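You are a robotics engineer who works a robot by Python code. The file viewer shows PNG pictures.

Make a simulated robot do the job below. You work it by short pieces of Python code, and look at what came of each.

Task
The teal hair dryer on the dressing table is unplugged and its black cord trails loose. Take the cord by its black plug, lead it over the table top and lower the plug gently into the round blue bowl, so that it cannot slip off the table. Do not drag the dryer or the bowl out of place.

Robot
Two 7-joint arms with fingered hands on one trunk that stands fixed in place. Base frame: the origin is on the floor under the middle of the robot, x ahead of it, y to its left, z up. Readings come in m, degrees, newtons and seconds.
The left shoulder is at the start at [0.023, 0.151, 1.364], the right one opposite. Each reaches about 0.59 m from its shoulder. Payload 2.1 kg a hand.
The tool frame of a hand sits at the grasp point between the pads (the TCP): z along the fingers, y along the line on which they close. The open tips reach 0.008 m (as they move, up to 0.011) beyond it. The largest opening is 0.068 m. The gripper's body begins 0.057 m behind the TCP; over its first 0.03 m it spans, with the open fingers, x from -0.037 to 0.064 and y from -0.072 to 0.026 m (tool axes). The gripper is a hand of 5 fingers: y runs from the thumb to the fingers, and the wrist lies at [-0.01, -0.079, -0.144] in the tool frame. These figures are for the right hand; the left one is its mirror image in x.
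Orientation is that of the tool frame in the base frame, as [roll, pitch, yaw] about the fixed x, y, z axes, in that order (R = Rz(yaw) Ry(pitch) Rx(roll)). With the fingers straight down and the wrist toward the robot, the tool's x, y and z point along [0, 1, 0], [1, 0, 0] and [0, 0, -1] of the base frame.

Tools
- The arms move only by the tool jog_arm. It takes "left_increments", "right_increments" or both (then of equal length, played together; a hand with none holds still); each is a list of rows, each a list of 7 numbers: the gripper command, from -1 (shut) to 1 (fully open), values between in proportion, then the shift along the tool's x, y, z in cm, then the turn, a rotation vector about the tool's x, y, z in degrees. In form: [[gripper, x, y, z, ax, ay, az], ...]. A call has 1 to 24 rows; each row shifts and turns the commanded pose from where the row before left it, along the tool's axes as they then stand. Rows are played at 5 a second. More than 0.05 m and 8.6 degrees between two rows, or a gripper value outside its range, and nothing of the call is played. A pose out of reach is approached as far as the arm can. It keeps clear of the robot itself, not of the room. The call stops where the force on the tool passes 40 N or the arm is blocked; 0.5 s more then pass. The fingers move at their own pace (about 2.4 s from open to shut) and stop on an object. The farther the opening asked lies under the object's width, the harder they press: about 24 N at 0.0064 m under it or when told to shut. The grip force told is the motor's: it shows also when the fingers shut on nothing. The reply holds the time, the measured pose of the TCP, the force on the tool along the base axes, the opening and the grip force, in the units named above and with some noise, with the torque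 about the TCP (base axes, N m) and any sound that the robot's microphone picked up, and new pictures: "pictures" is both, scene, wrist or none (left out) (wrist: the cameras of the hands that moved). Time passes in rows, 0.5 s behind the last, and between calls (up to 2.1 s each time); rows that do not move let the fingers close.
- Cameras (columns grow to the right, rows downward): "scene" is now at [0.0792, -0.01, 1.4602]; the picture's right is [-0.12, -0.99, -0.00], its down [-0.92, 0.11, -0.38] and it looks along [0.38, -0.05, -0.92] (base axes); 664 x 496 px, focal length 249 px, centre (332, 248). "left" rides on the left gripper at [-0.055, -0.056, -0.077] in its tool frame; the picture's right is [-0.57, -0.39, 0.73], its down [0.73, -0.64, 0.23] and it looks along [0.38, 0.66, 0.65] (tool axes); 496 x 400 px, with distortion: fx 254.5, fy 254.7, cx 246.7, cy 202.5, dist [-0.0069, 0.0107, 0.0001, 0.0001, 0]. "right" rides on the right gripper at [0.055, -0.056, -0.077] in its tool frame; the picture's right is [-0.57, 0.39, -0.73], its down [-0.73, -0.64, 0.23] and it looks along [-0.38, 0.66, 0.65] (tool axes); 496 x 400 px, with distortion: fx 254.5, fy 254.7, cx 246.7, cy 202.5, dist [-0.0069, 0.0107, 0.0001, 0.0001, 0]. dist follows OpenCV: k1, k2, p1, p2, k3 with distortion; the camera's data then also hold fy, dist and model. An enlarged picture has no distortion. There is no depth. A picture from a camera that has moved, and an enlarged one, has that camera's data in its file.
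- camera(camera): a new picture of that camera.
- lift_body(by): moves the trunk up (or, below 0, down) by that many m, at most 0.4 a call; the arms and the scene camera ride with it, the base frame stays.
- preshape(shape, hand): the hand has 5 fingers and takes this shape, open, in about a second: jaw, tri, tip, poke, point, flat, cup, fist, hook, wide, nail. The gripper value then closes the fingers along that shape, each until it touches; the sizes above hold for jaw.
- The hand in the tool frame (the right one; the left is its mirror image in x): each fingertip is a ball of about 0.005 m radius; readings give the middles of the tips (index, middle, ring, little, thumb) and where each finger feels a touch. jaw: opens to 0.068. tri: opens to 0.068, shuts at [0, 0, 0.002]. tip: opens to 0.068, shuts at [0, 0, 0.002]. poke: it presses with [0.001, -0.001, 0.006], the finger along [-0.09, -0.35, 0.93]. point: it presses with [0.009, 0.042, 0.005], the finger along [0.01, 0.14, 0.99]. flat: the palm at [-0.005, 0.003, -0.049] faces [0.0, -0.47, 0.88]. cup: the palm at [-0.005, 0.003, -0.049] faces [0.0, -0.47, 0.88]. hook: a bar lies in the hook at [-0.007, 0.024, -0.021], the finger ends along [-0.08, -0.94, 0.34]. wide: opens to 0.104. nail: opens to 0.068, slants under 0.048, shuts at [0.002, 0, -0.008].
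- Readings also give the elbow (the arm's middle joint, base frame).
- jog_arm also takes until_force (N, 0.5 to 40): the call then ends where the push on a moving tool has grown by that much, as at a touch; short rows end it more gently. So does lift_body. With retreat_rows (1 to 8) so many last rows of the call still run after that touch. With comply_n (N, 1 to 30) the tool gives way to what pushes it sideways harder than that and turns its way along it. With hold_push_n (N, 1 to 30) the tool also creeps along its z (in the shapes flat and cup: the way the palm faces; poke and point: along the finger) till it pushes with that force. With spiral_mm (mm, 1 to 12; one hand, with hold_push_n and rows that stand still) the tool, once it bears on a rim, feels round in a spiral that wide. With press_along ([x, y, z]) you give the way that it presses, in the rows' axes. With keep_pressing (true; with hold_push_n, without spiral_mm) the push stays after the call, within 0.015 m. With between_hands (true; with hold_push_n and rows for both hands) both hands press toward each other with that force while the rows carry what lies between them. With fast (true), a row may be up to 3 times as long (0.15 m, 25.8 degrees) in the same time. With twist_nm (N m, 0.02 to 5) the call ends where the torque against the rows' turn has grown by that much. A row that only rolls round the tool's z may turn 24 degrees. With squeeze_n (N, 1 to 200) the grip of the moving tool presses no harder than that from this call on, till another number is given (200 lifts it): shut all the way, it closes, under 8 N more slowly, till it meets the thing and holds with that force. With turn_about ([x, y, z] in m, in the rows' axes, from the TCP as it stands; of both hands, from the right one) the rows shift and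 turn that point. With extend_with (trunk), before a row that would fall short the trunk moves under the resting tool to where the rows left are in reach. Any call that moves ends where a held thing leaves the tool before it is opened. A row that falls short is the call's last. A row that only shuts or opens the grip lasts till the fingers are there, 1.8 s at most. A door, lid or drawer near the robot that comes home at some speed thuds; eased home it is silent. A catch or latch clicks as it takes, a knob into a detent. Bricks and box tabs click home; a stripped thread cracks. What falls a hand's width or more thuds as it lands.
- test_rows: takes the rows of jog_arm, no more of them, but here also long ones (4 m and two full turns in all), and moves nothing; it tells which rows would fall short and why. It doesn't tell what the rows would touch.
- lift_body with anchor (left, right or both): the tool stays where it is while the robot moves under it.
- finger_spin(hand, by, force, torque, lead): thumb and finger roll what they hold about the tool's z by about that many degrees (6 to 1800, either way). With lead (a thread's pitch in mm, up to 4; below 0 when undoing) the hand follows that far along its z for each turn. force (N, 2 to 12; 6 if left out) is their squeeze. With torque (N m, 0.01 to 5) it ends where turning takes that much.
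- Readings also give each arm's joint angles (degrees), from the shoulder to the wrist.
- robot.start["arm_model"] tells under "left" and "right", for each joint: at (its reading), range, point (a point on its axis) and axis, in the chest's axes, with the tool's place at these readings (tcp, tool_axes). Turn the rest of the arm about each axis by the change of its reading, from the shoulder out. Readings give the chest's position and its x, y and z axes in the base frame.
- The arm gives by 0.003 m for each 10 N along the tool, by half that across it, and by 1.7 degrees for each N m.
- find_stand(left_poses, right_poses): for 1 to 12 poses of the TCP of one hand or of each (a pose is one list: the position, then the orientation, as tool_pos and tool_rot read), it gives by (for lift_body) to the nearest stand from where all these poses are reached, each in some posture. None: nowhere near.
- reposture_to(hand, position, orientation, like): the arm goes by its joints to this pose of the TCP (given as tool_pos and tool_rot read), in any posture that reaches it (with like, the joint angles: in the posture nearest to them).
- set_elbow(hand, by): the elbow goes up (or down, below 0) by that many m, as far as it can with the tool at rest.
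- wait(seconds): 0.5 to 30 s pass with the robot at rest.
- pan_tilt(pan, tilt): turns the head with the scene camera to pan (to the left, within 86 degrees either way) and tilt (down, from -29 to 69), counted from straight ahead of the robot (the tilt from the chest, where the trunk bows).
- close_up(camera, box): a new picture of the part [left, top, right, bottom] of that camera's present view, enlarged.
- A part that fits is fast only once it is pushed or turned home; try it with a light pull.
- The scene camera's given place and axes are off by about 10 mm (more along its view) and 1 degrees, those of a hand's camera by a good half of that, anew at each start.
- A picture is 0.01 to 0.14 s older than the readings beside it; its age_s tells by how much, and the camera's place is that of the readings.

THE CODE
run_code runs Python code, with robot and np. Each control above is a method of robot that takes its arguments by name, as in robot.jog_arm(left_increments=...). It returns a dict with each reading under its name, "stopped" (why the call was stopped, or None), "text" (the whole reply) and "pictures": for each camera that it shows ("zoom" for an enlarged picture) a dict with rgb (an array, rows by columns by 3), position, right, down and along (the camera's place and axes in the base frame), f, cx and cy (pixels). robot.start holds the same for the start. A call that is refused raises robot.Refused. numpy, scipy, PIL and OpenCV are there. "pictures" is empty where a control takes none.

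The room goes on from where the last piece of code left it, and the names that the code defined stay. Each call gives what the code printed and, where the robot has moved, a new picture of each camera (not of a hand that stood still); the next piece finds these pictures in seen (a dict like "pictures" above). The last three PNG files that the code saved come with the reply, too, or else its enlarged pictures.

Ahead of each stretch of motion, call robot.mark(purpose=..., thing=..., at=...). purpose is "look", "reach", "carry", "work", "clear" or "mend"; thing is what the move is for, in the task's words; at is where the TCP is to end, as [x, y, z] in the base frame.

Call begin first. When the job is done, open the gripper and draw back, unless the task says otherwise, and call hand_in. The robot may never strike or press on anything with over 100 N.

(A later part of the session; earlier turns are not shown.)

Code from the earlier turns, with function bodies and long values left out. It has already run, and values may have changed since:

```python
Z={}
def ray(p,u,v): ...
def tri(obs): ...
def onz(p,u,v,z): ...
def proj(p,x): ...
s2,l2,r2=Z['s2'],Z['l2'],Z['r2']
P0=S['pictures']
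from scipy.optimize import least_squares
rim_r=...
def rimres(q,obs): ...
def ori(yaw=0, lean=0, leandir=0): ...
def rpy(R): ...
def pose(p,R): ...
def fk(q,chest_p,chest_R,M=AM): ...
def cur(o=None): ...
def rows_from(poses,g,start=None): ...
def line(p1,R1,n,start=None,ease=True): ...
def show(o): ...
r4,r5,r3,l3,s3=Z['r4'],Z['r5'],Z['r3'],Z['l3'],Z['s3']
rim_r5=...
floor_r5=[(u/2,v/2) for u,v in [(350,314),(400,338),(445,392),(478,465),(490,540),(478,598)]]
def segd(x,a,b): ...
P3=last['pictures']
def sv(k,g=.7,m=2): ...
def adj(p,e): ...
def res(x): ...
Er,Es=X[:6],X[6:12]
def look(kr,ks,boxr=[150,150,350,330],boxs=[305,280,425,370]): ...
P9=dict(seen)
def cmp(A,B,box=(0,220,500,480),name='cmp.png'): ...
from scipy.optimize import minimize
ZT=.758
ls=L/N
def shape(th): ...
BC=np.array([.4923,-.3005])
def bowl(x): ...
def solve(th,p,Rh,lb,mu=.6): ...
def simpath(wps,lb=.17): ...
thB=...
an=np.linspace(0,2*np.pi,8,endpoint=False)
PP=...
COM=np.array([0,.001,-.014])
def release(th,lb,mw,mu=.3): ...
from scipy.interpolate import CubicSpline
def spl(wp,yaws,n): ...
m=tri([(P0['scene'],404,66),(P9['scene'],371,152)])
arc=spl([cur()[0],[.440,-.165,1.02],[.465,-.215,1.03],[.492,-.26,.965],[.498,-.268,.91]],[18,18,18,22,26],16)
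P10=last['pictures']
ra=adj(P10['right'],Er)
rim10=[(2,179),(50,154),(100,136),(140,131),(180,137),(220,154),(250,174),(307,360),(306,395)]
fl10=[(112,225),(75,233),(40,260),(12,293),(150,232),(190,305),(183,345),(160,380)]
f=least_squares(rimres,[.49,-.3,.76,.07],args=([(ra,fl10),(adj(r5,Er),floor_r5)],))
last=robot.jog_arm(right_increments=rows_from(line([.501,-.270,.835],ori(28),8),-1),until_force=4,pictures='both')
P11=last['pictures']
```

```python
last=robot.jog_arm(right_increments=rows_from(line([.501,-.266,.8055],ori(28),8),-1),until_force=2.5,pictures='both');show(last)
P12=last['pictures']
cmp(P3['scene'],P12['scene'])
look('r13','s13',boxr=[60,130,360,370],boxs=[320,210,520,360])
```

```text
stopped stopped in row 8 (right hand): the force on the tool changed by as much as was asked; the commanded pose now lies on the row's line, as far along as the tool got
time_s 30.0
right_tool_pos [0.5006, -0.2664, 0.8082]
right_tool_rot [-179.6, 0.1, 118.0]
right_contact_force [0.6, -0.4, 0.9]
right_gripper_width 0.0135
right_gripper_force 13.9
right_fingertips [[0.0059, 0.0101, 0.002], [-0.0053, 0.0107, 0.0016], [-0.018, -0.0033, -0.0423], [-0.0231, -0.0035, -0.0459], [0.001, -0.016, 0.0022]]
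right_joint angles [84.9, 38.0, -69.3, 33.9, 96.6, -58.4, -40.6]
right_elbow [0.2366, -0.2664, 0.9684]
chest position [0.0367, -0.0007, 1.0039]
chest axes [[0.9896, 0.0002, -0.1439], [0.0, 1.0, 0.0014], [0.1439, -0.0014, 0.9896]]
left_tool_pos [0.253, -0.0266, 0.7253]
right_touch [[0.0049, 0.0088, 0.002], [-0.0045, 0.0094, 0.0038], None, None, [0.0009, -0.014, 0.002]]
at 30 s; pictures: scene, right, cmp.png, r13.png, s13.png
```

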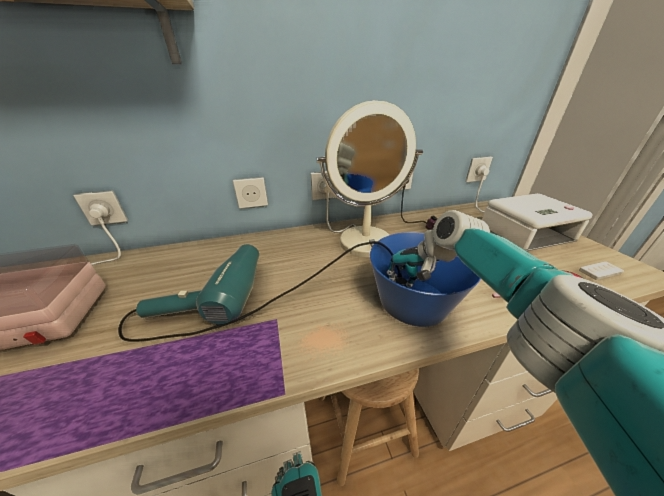

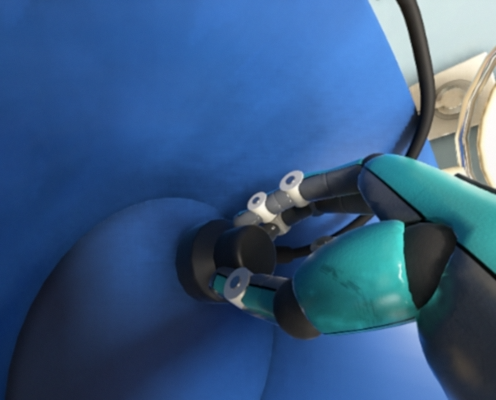

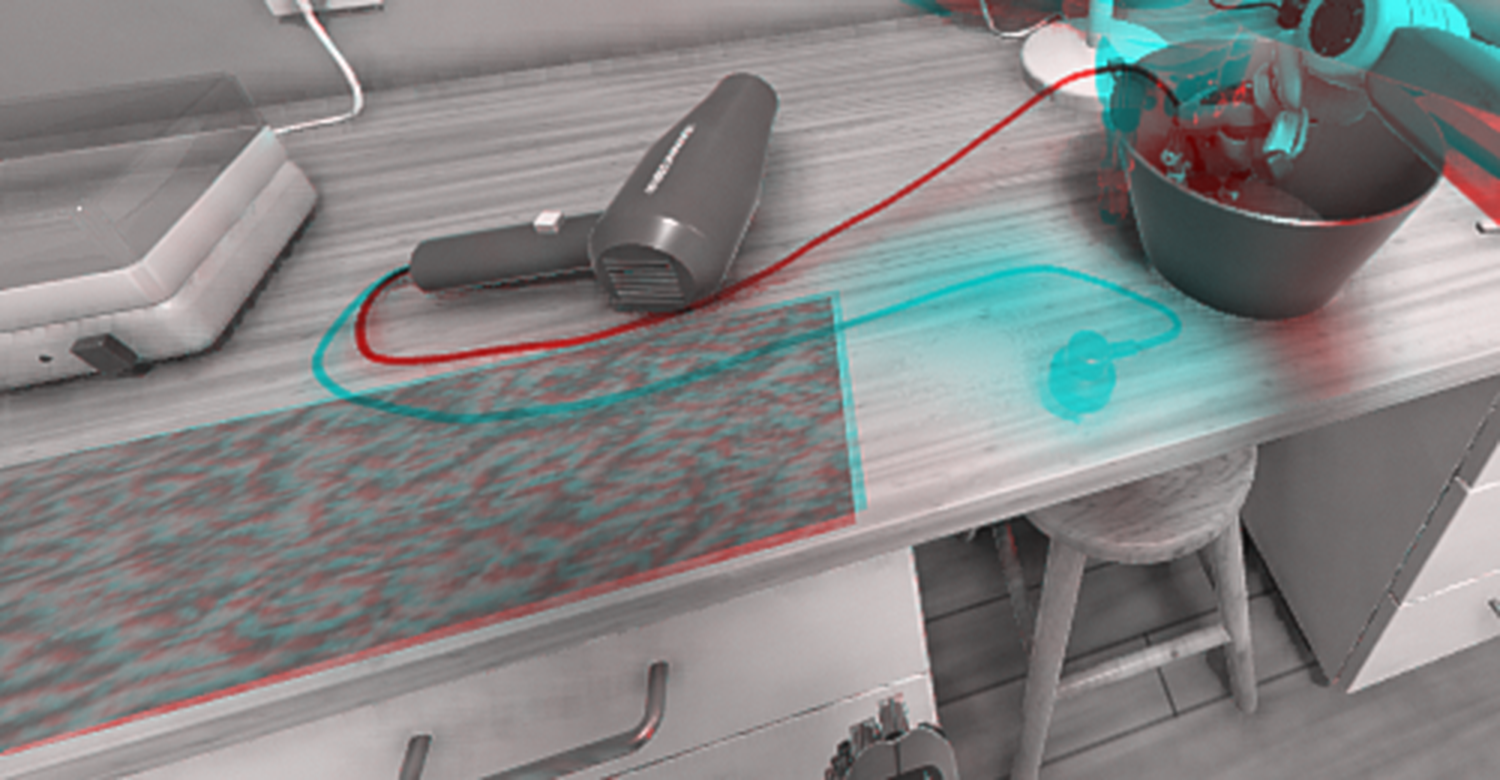

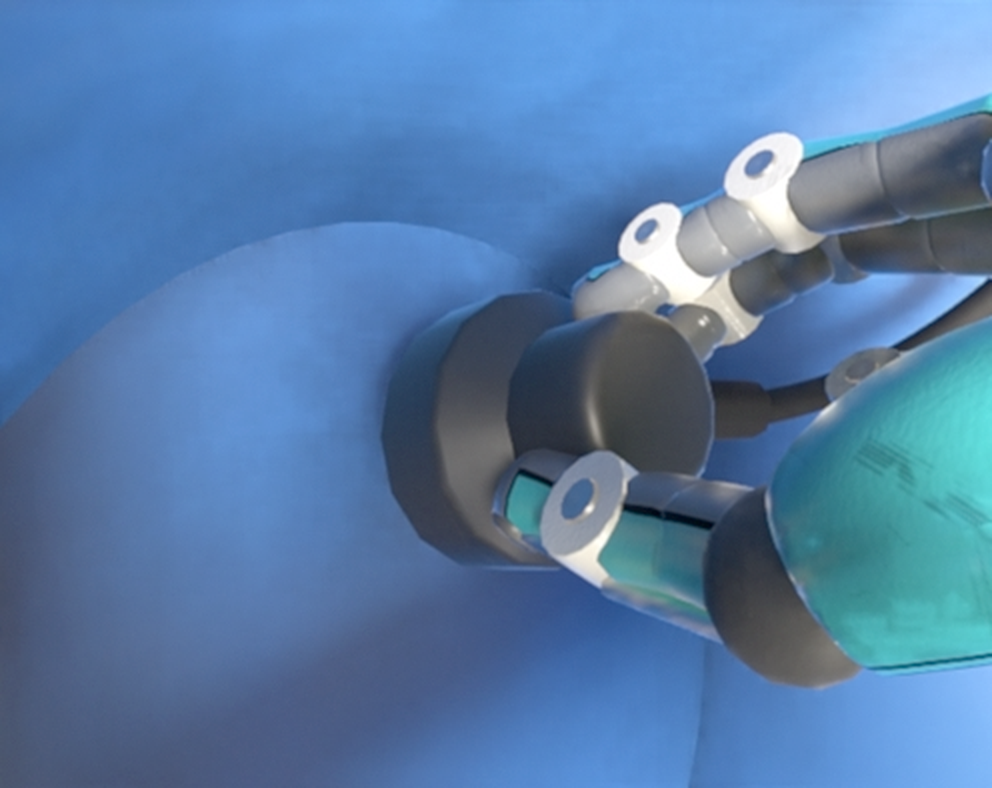

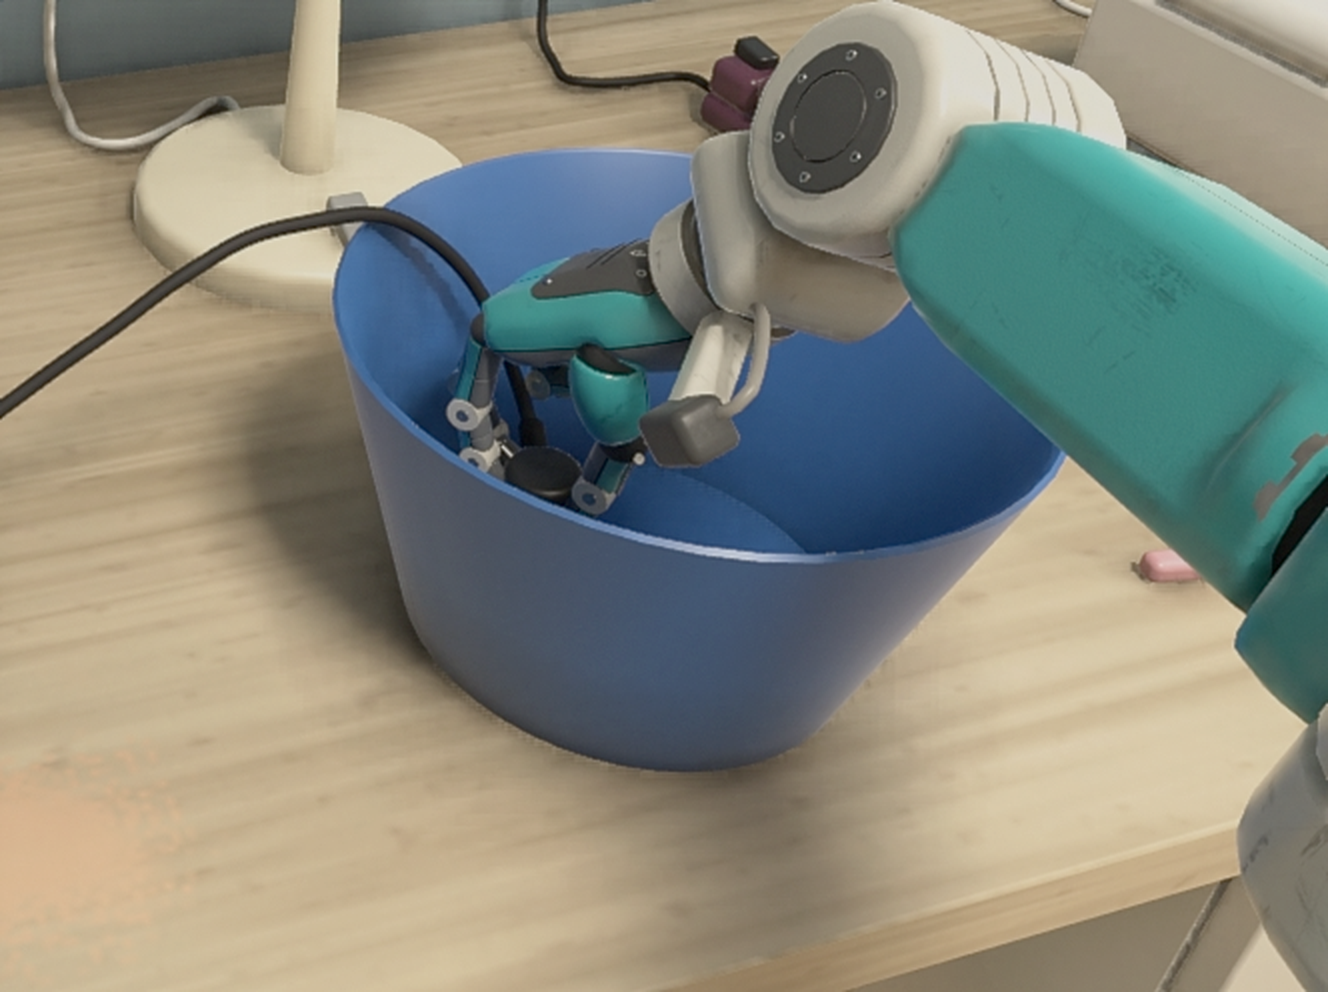

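```python
robot.mark(purpose='clear',thing='black plug',at=[.40,-.31,.98])
last=robot.jog_arm(right_increments=[[g,0,0,0,0,0,0] for g in [-.45,-.25,0,.35]],pictures='both');show(last)
P13=last['pictures']
cmp(P3['scene'],P13['scene'])
look('r14','s14',boxr=[60,130,360,370],boxs=[320,210,520,360])
```

```text
stopped None
time_s 32.3
right_tool_pos [0.5003, -0.2665, 0.8079]
right_tool_rot [-179.4, 0.1, 117.8]
right_contact_force [-0.2, -0.9, 1.0]
right_gripper_width 0.048
right_gripper_force 0.0
right_fingertips [[0.0056, 0.0267, 0.0033], [-0.0055, 0.0272, 0.0028], [-0.0158, -0.0047, -0.0367], [-0.0236, -0.0058, -0.0408], [0.0002, -0.0276, 0.002]]
right_joint angles [84.9, 38.1, -69.4, 34.2, 96.5, -58.4, -40.3]
right_elbow [0.2366, -0.2664, 0.9684]
chest position [0.0368, -0.0009, 1.0039]
chest axes [[0.9896, 0.0002, -0.1441], [0.0, 1.0, 0.0016], [0.1441, -0.0016, 0.9896]]
left_tool_pos [0.2529, -0.0266, 0.7253]
at 32 s; pictures: scene, right, cmp.png, r14.png, s14.png
```

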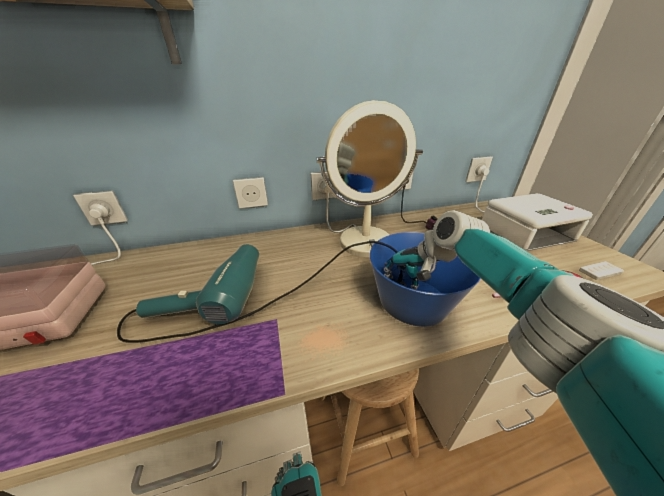

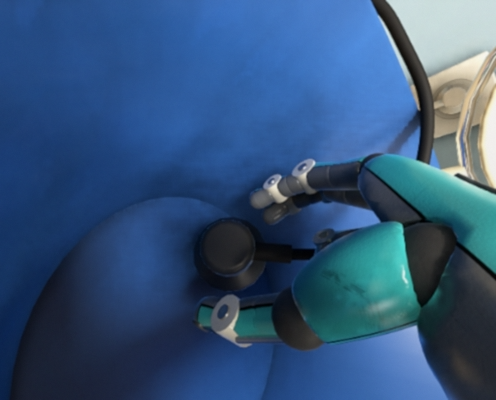

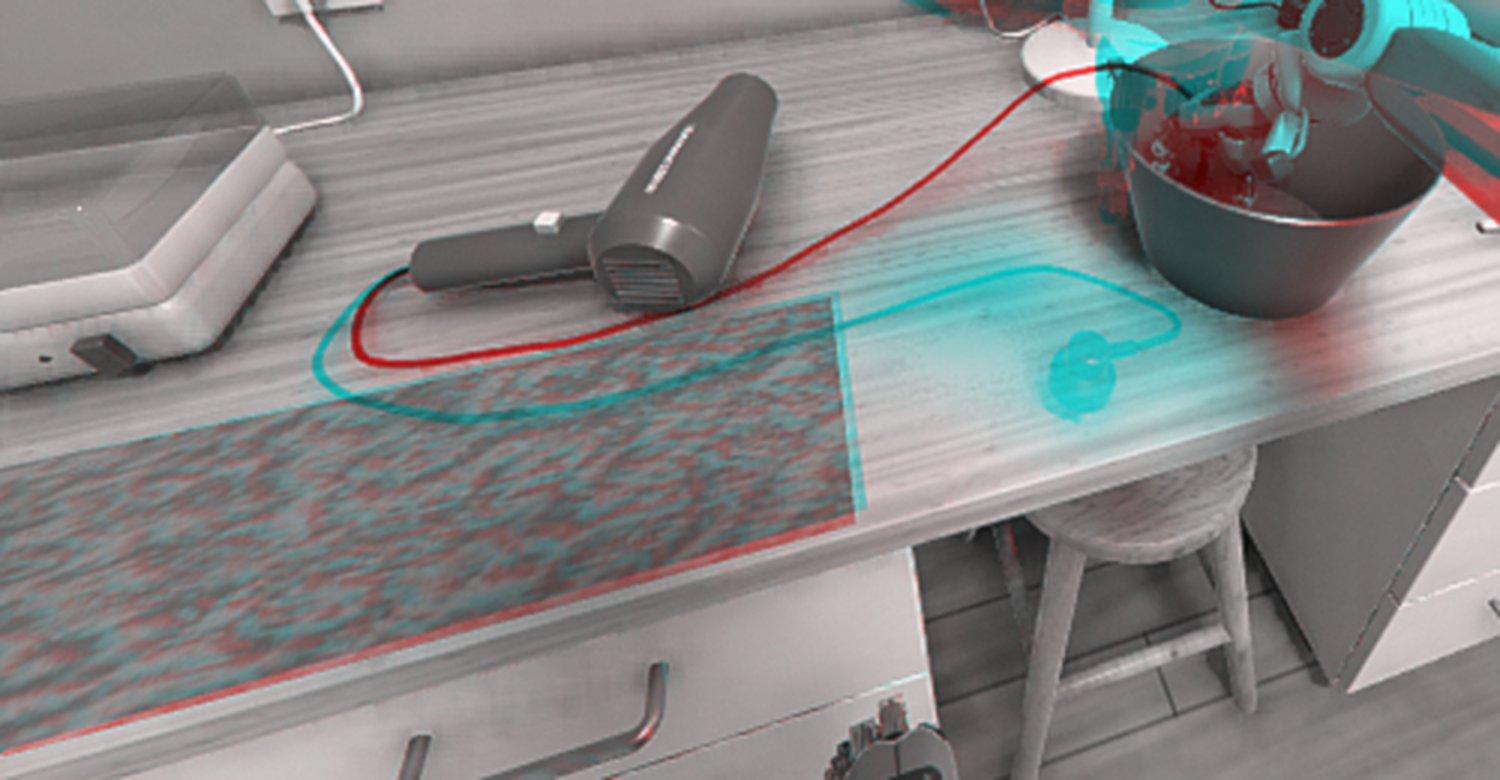

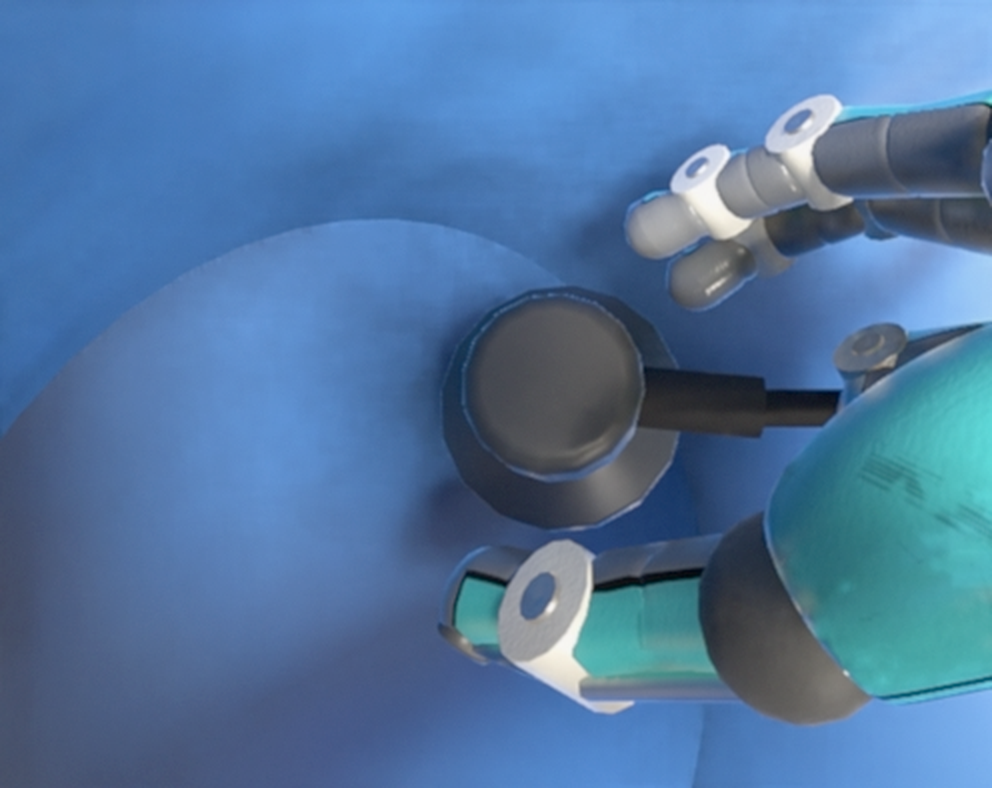

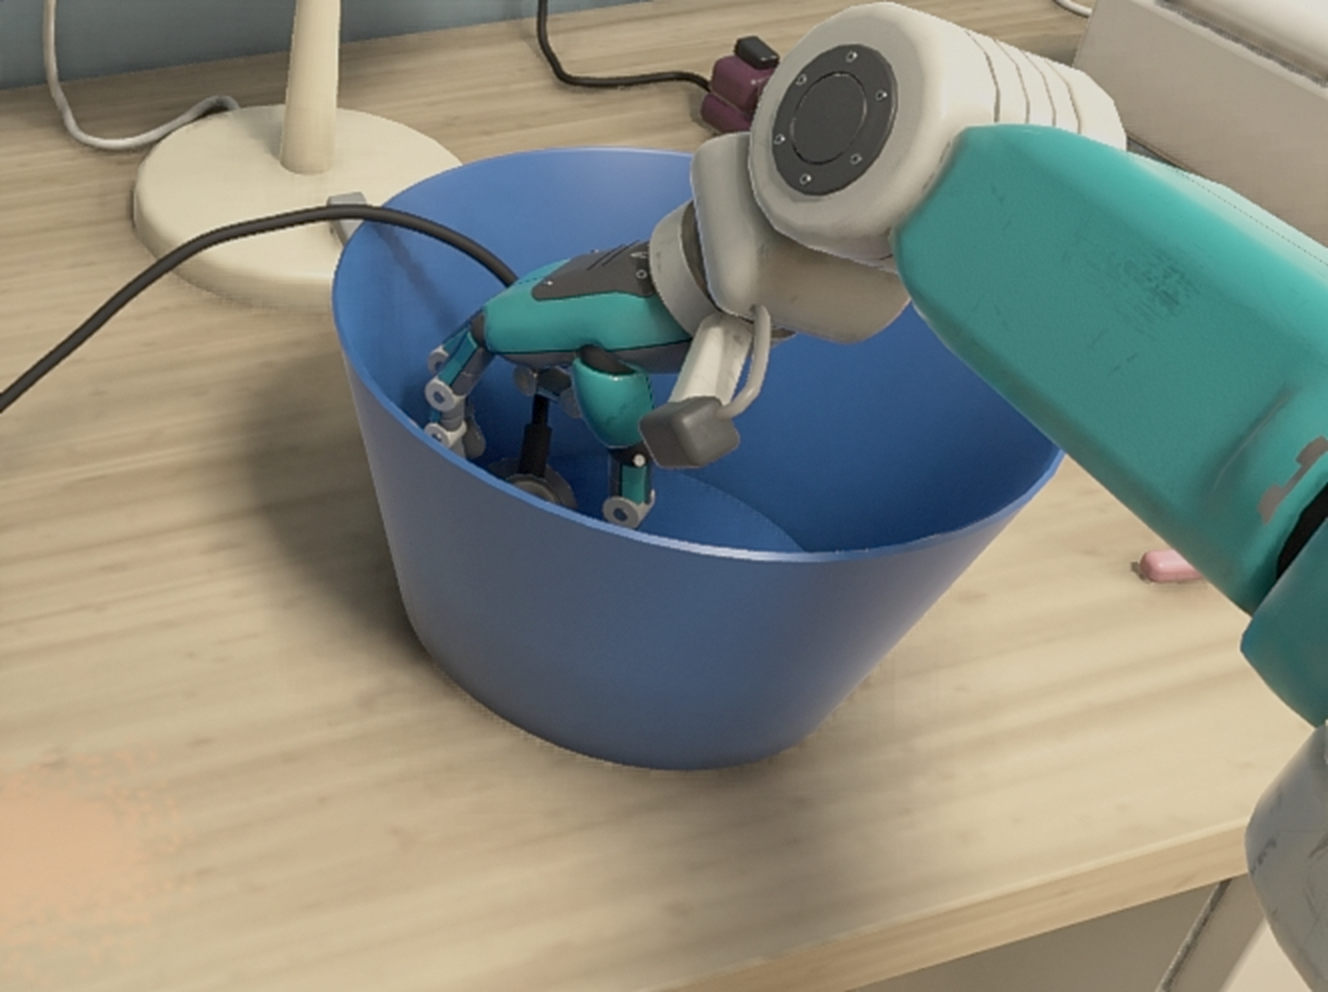

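```python
p0=cur()[0]
out=spl([p0,[.483,-.268,.84],[.470,-.272,.885],[.447,-.282,.94],[.385,-.30,.975]],[28,28,26,18,5],12)
rows=rows_from(out,[.35]*7+[.6,1,1,1,1])
t=robot.test_rows(right_increments=rows);print(t['text'])
assert 'every row' in t['text']
robot.mark(purpose='clear',thing='black plug',at=[.385,-.30,.975])
last=robot.jog_arm(right_increments=rows,pictures='both');show(last)
P14=last['pictures']
cmp(P3['scene'],P14['scene'])
look('r15','s15',boxr=[50,70,330,300],boxs=[80,180,520,460])
```

```text
every row is in reach
right fingertips at the last pose, as now bent (base frame): [[0.412, -0.294, 0.972], [0.413, -0.305, 0.972], [0.382, -0.319, 1.011], [0.382, -0.327, 1.016], [0.358, -0.305, 0.973]]
stopped None
time_s 35.8
right_tool_pos [0.3853, -0.3008, 0.9746]
right_tool_rot [179.7, 0.0, 95.4]
right_contact_force [-0.1, -0.1, -0.3]
right_gripper_width 0.0633
right_gripper_force 0.1
right_fingertips [[0.0057, 0.038, 0.0017], [-0.0044, 0.039, 0.0032], [-0.0157, -0.005, -0.0371], [-0.0236, -0.0058, -0.0408], [0.0006, -0.0395, 0.0012]]
right_joint angles [102.6, 74.4, -64.2, 93.6, 84.5, -83.5, 13.1]
right_elbow [0.132, -0.3561, 1.0187]
chest position [0.0339, -0.0026, 1.0039]
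chest axes [[0.9897, 0.0003, -0.1434], [0.0, 1.0, 0.0021], [0.1434, -0.0021, 0.9897]]
left_tool_pos [0.2528, -0.0266, 0.7253]
at 36 s; pictures: scene, right, cmp.png, r15.png, s15.png
```

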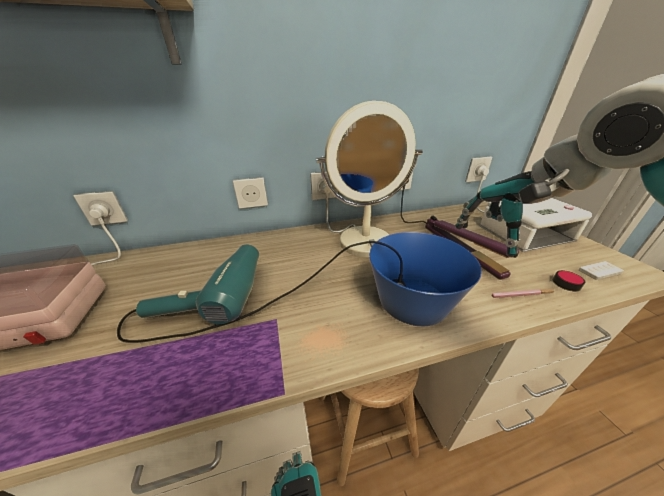

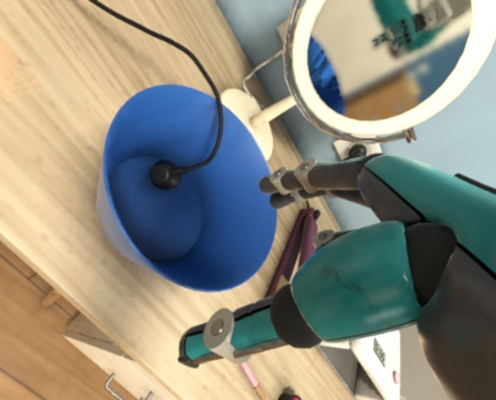

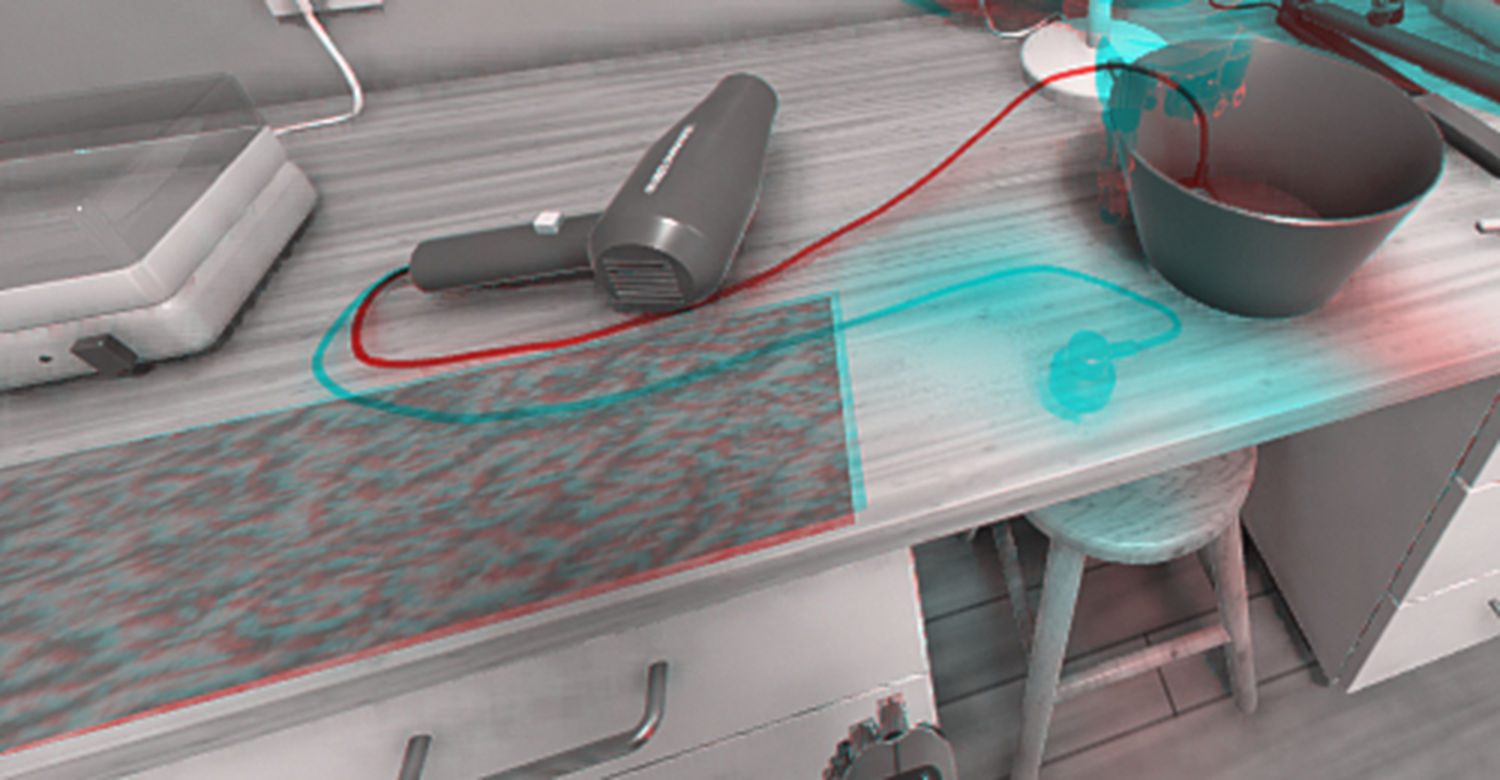

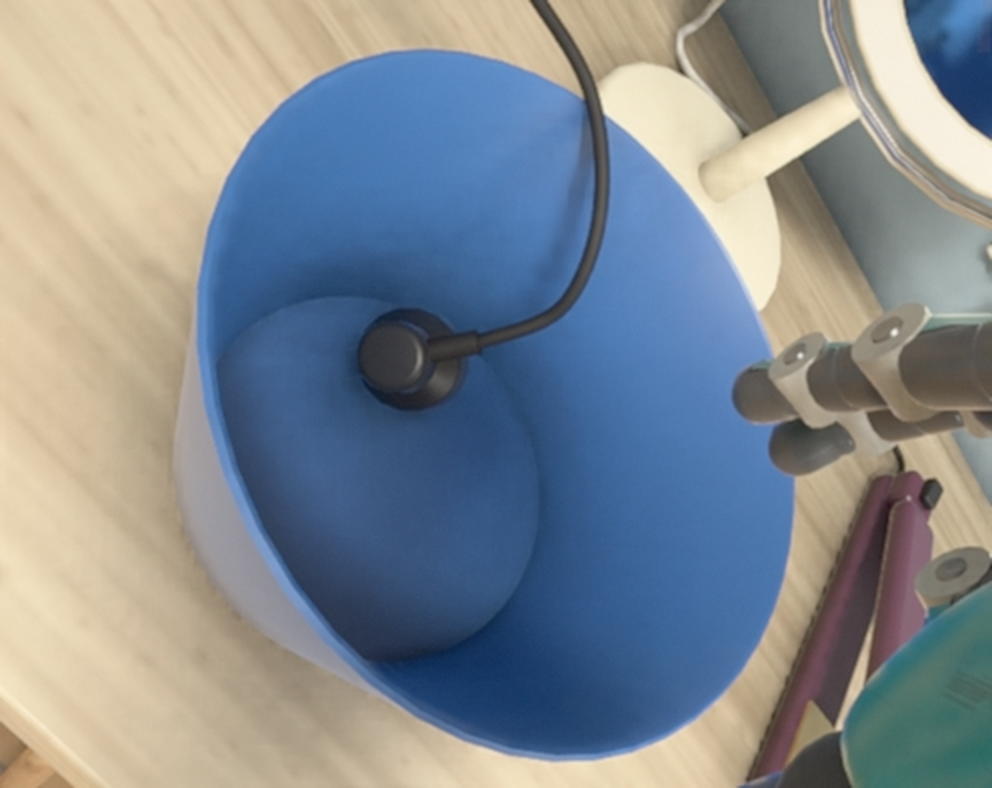

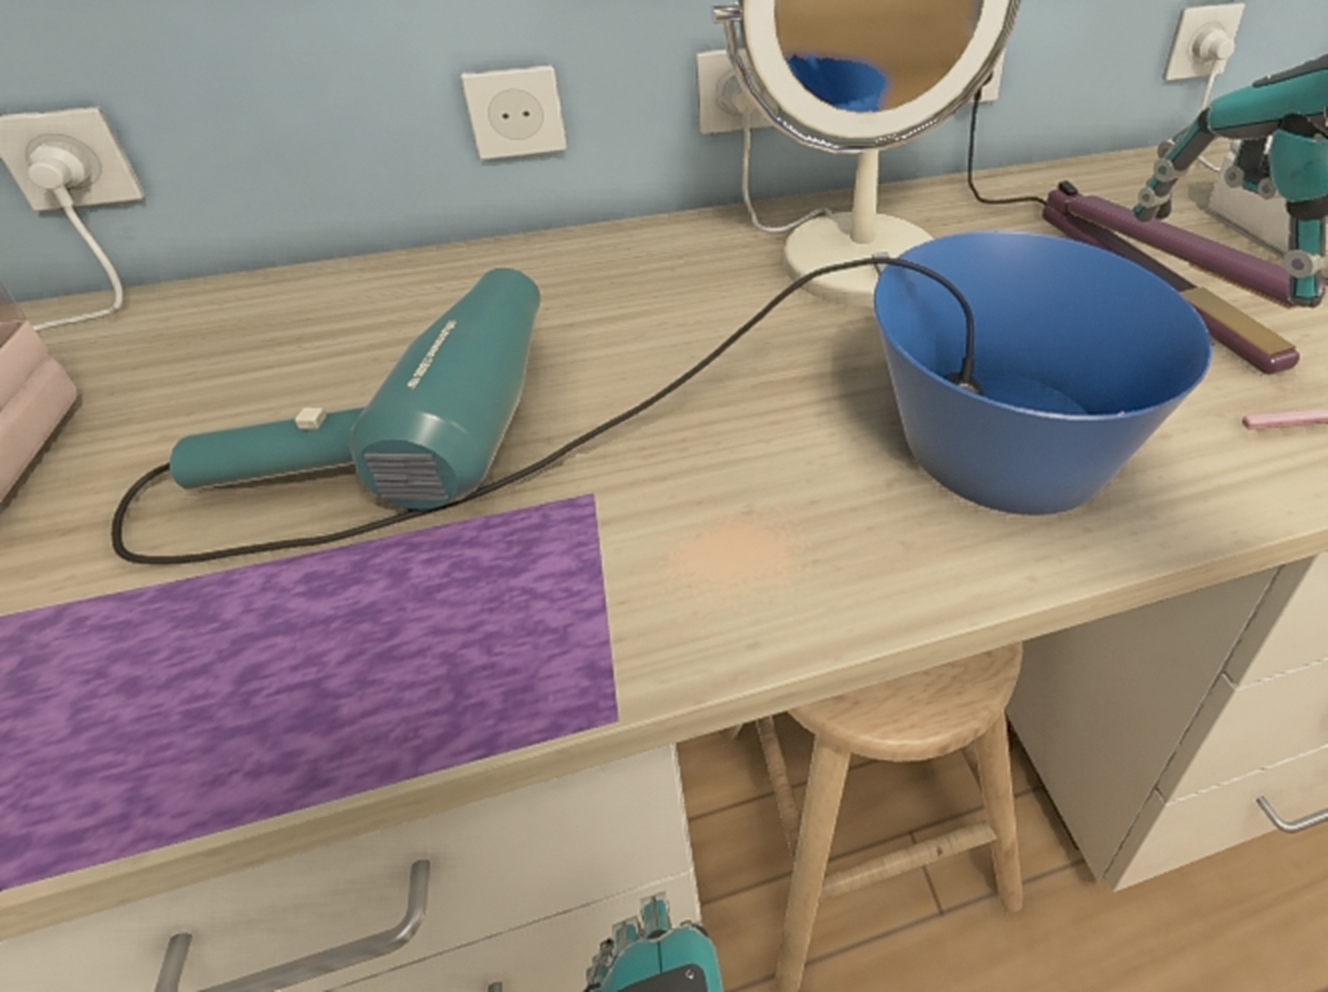

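```python
print('plug top',tri([(adj(Z['r14'],Er),552/2,378/2),(adj(Z['r15'],Er),390/2,355/2)]))
rim15=[(u/2,v/2) for u,v in [(430,49),(330,71),(250,140),(205,245),(200,370),(235,505),(300,615),(400,708),(480,746),(560,759),(660,741),(740,675),(785,575),(740,275),(660,165),(520,64)]]
f=least_squares(lambda q:rimres([q[0],q[1],.8705,q[2]],[(adj(Z['r15'],Er),rim15)]),[.49,-.3,.1]);print('bowl',f.x.round(4))
print('mat shift',(onz(adj(P14['scene'],Es),285,393.5,ZT)-onz(adj(P3['scene'],Es),288.5,389.5,ZT)).round(4))
```

```text
plug top (array([ 0.5008, -0.2653,  0.7976]), [0.0012, 0.0012])
bowl [ 0.4929 -0.3009  0.1001]
mat shift [-0.0047  0.0051  0.    ]
at 36 s; pictures: none, as the robot has not moved
```

Request:
hand_in()

```text
Handed in.
```

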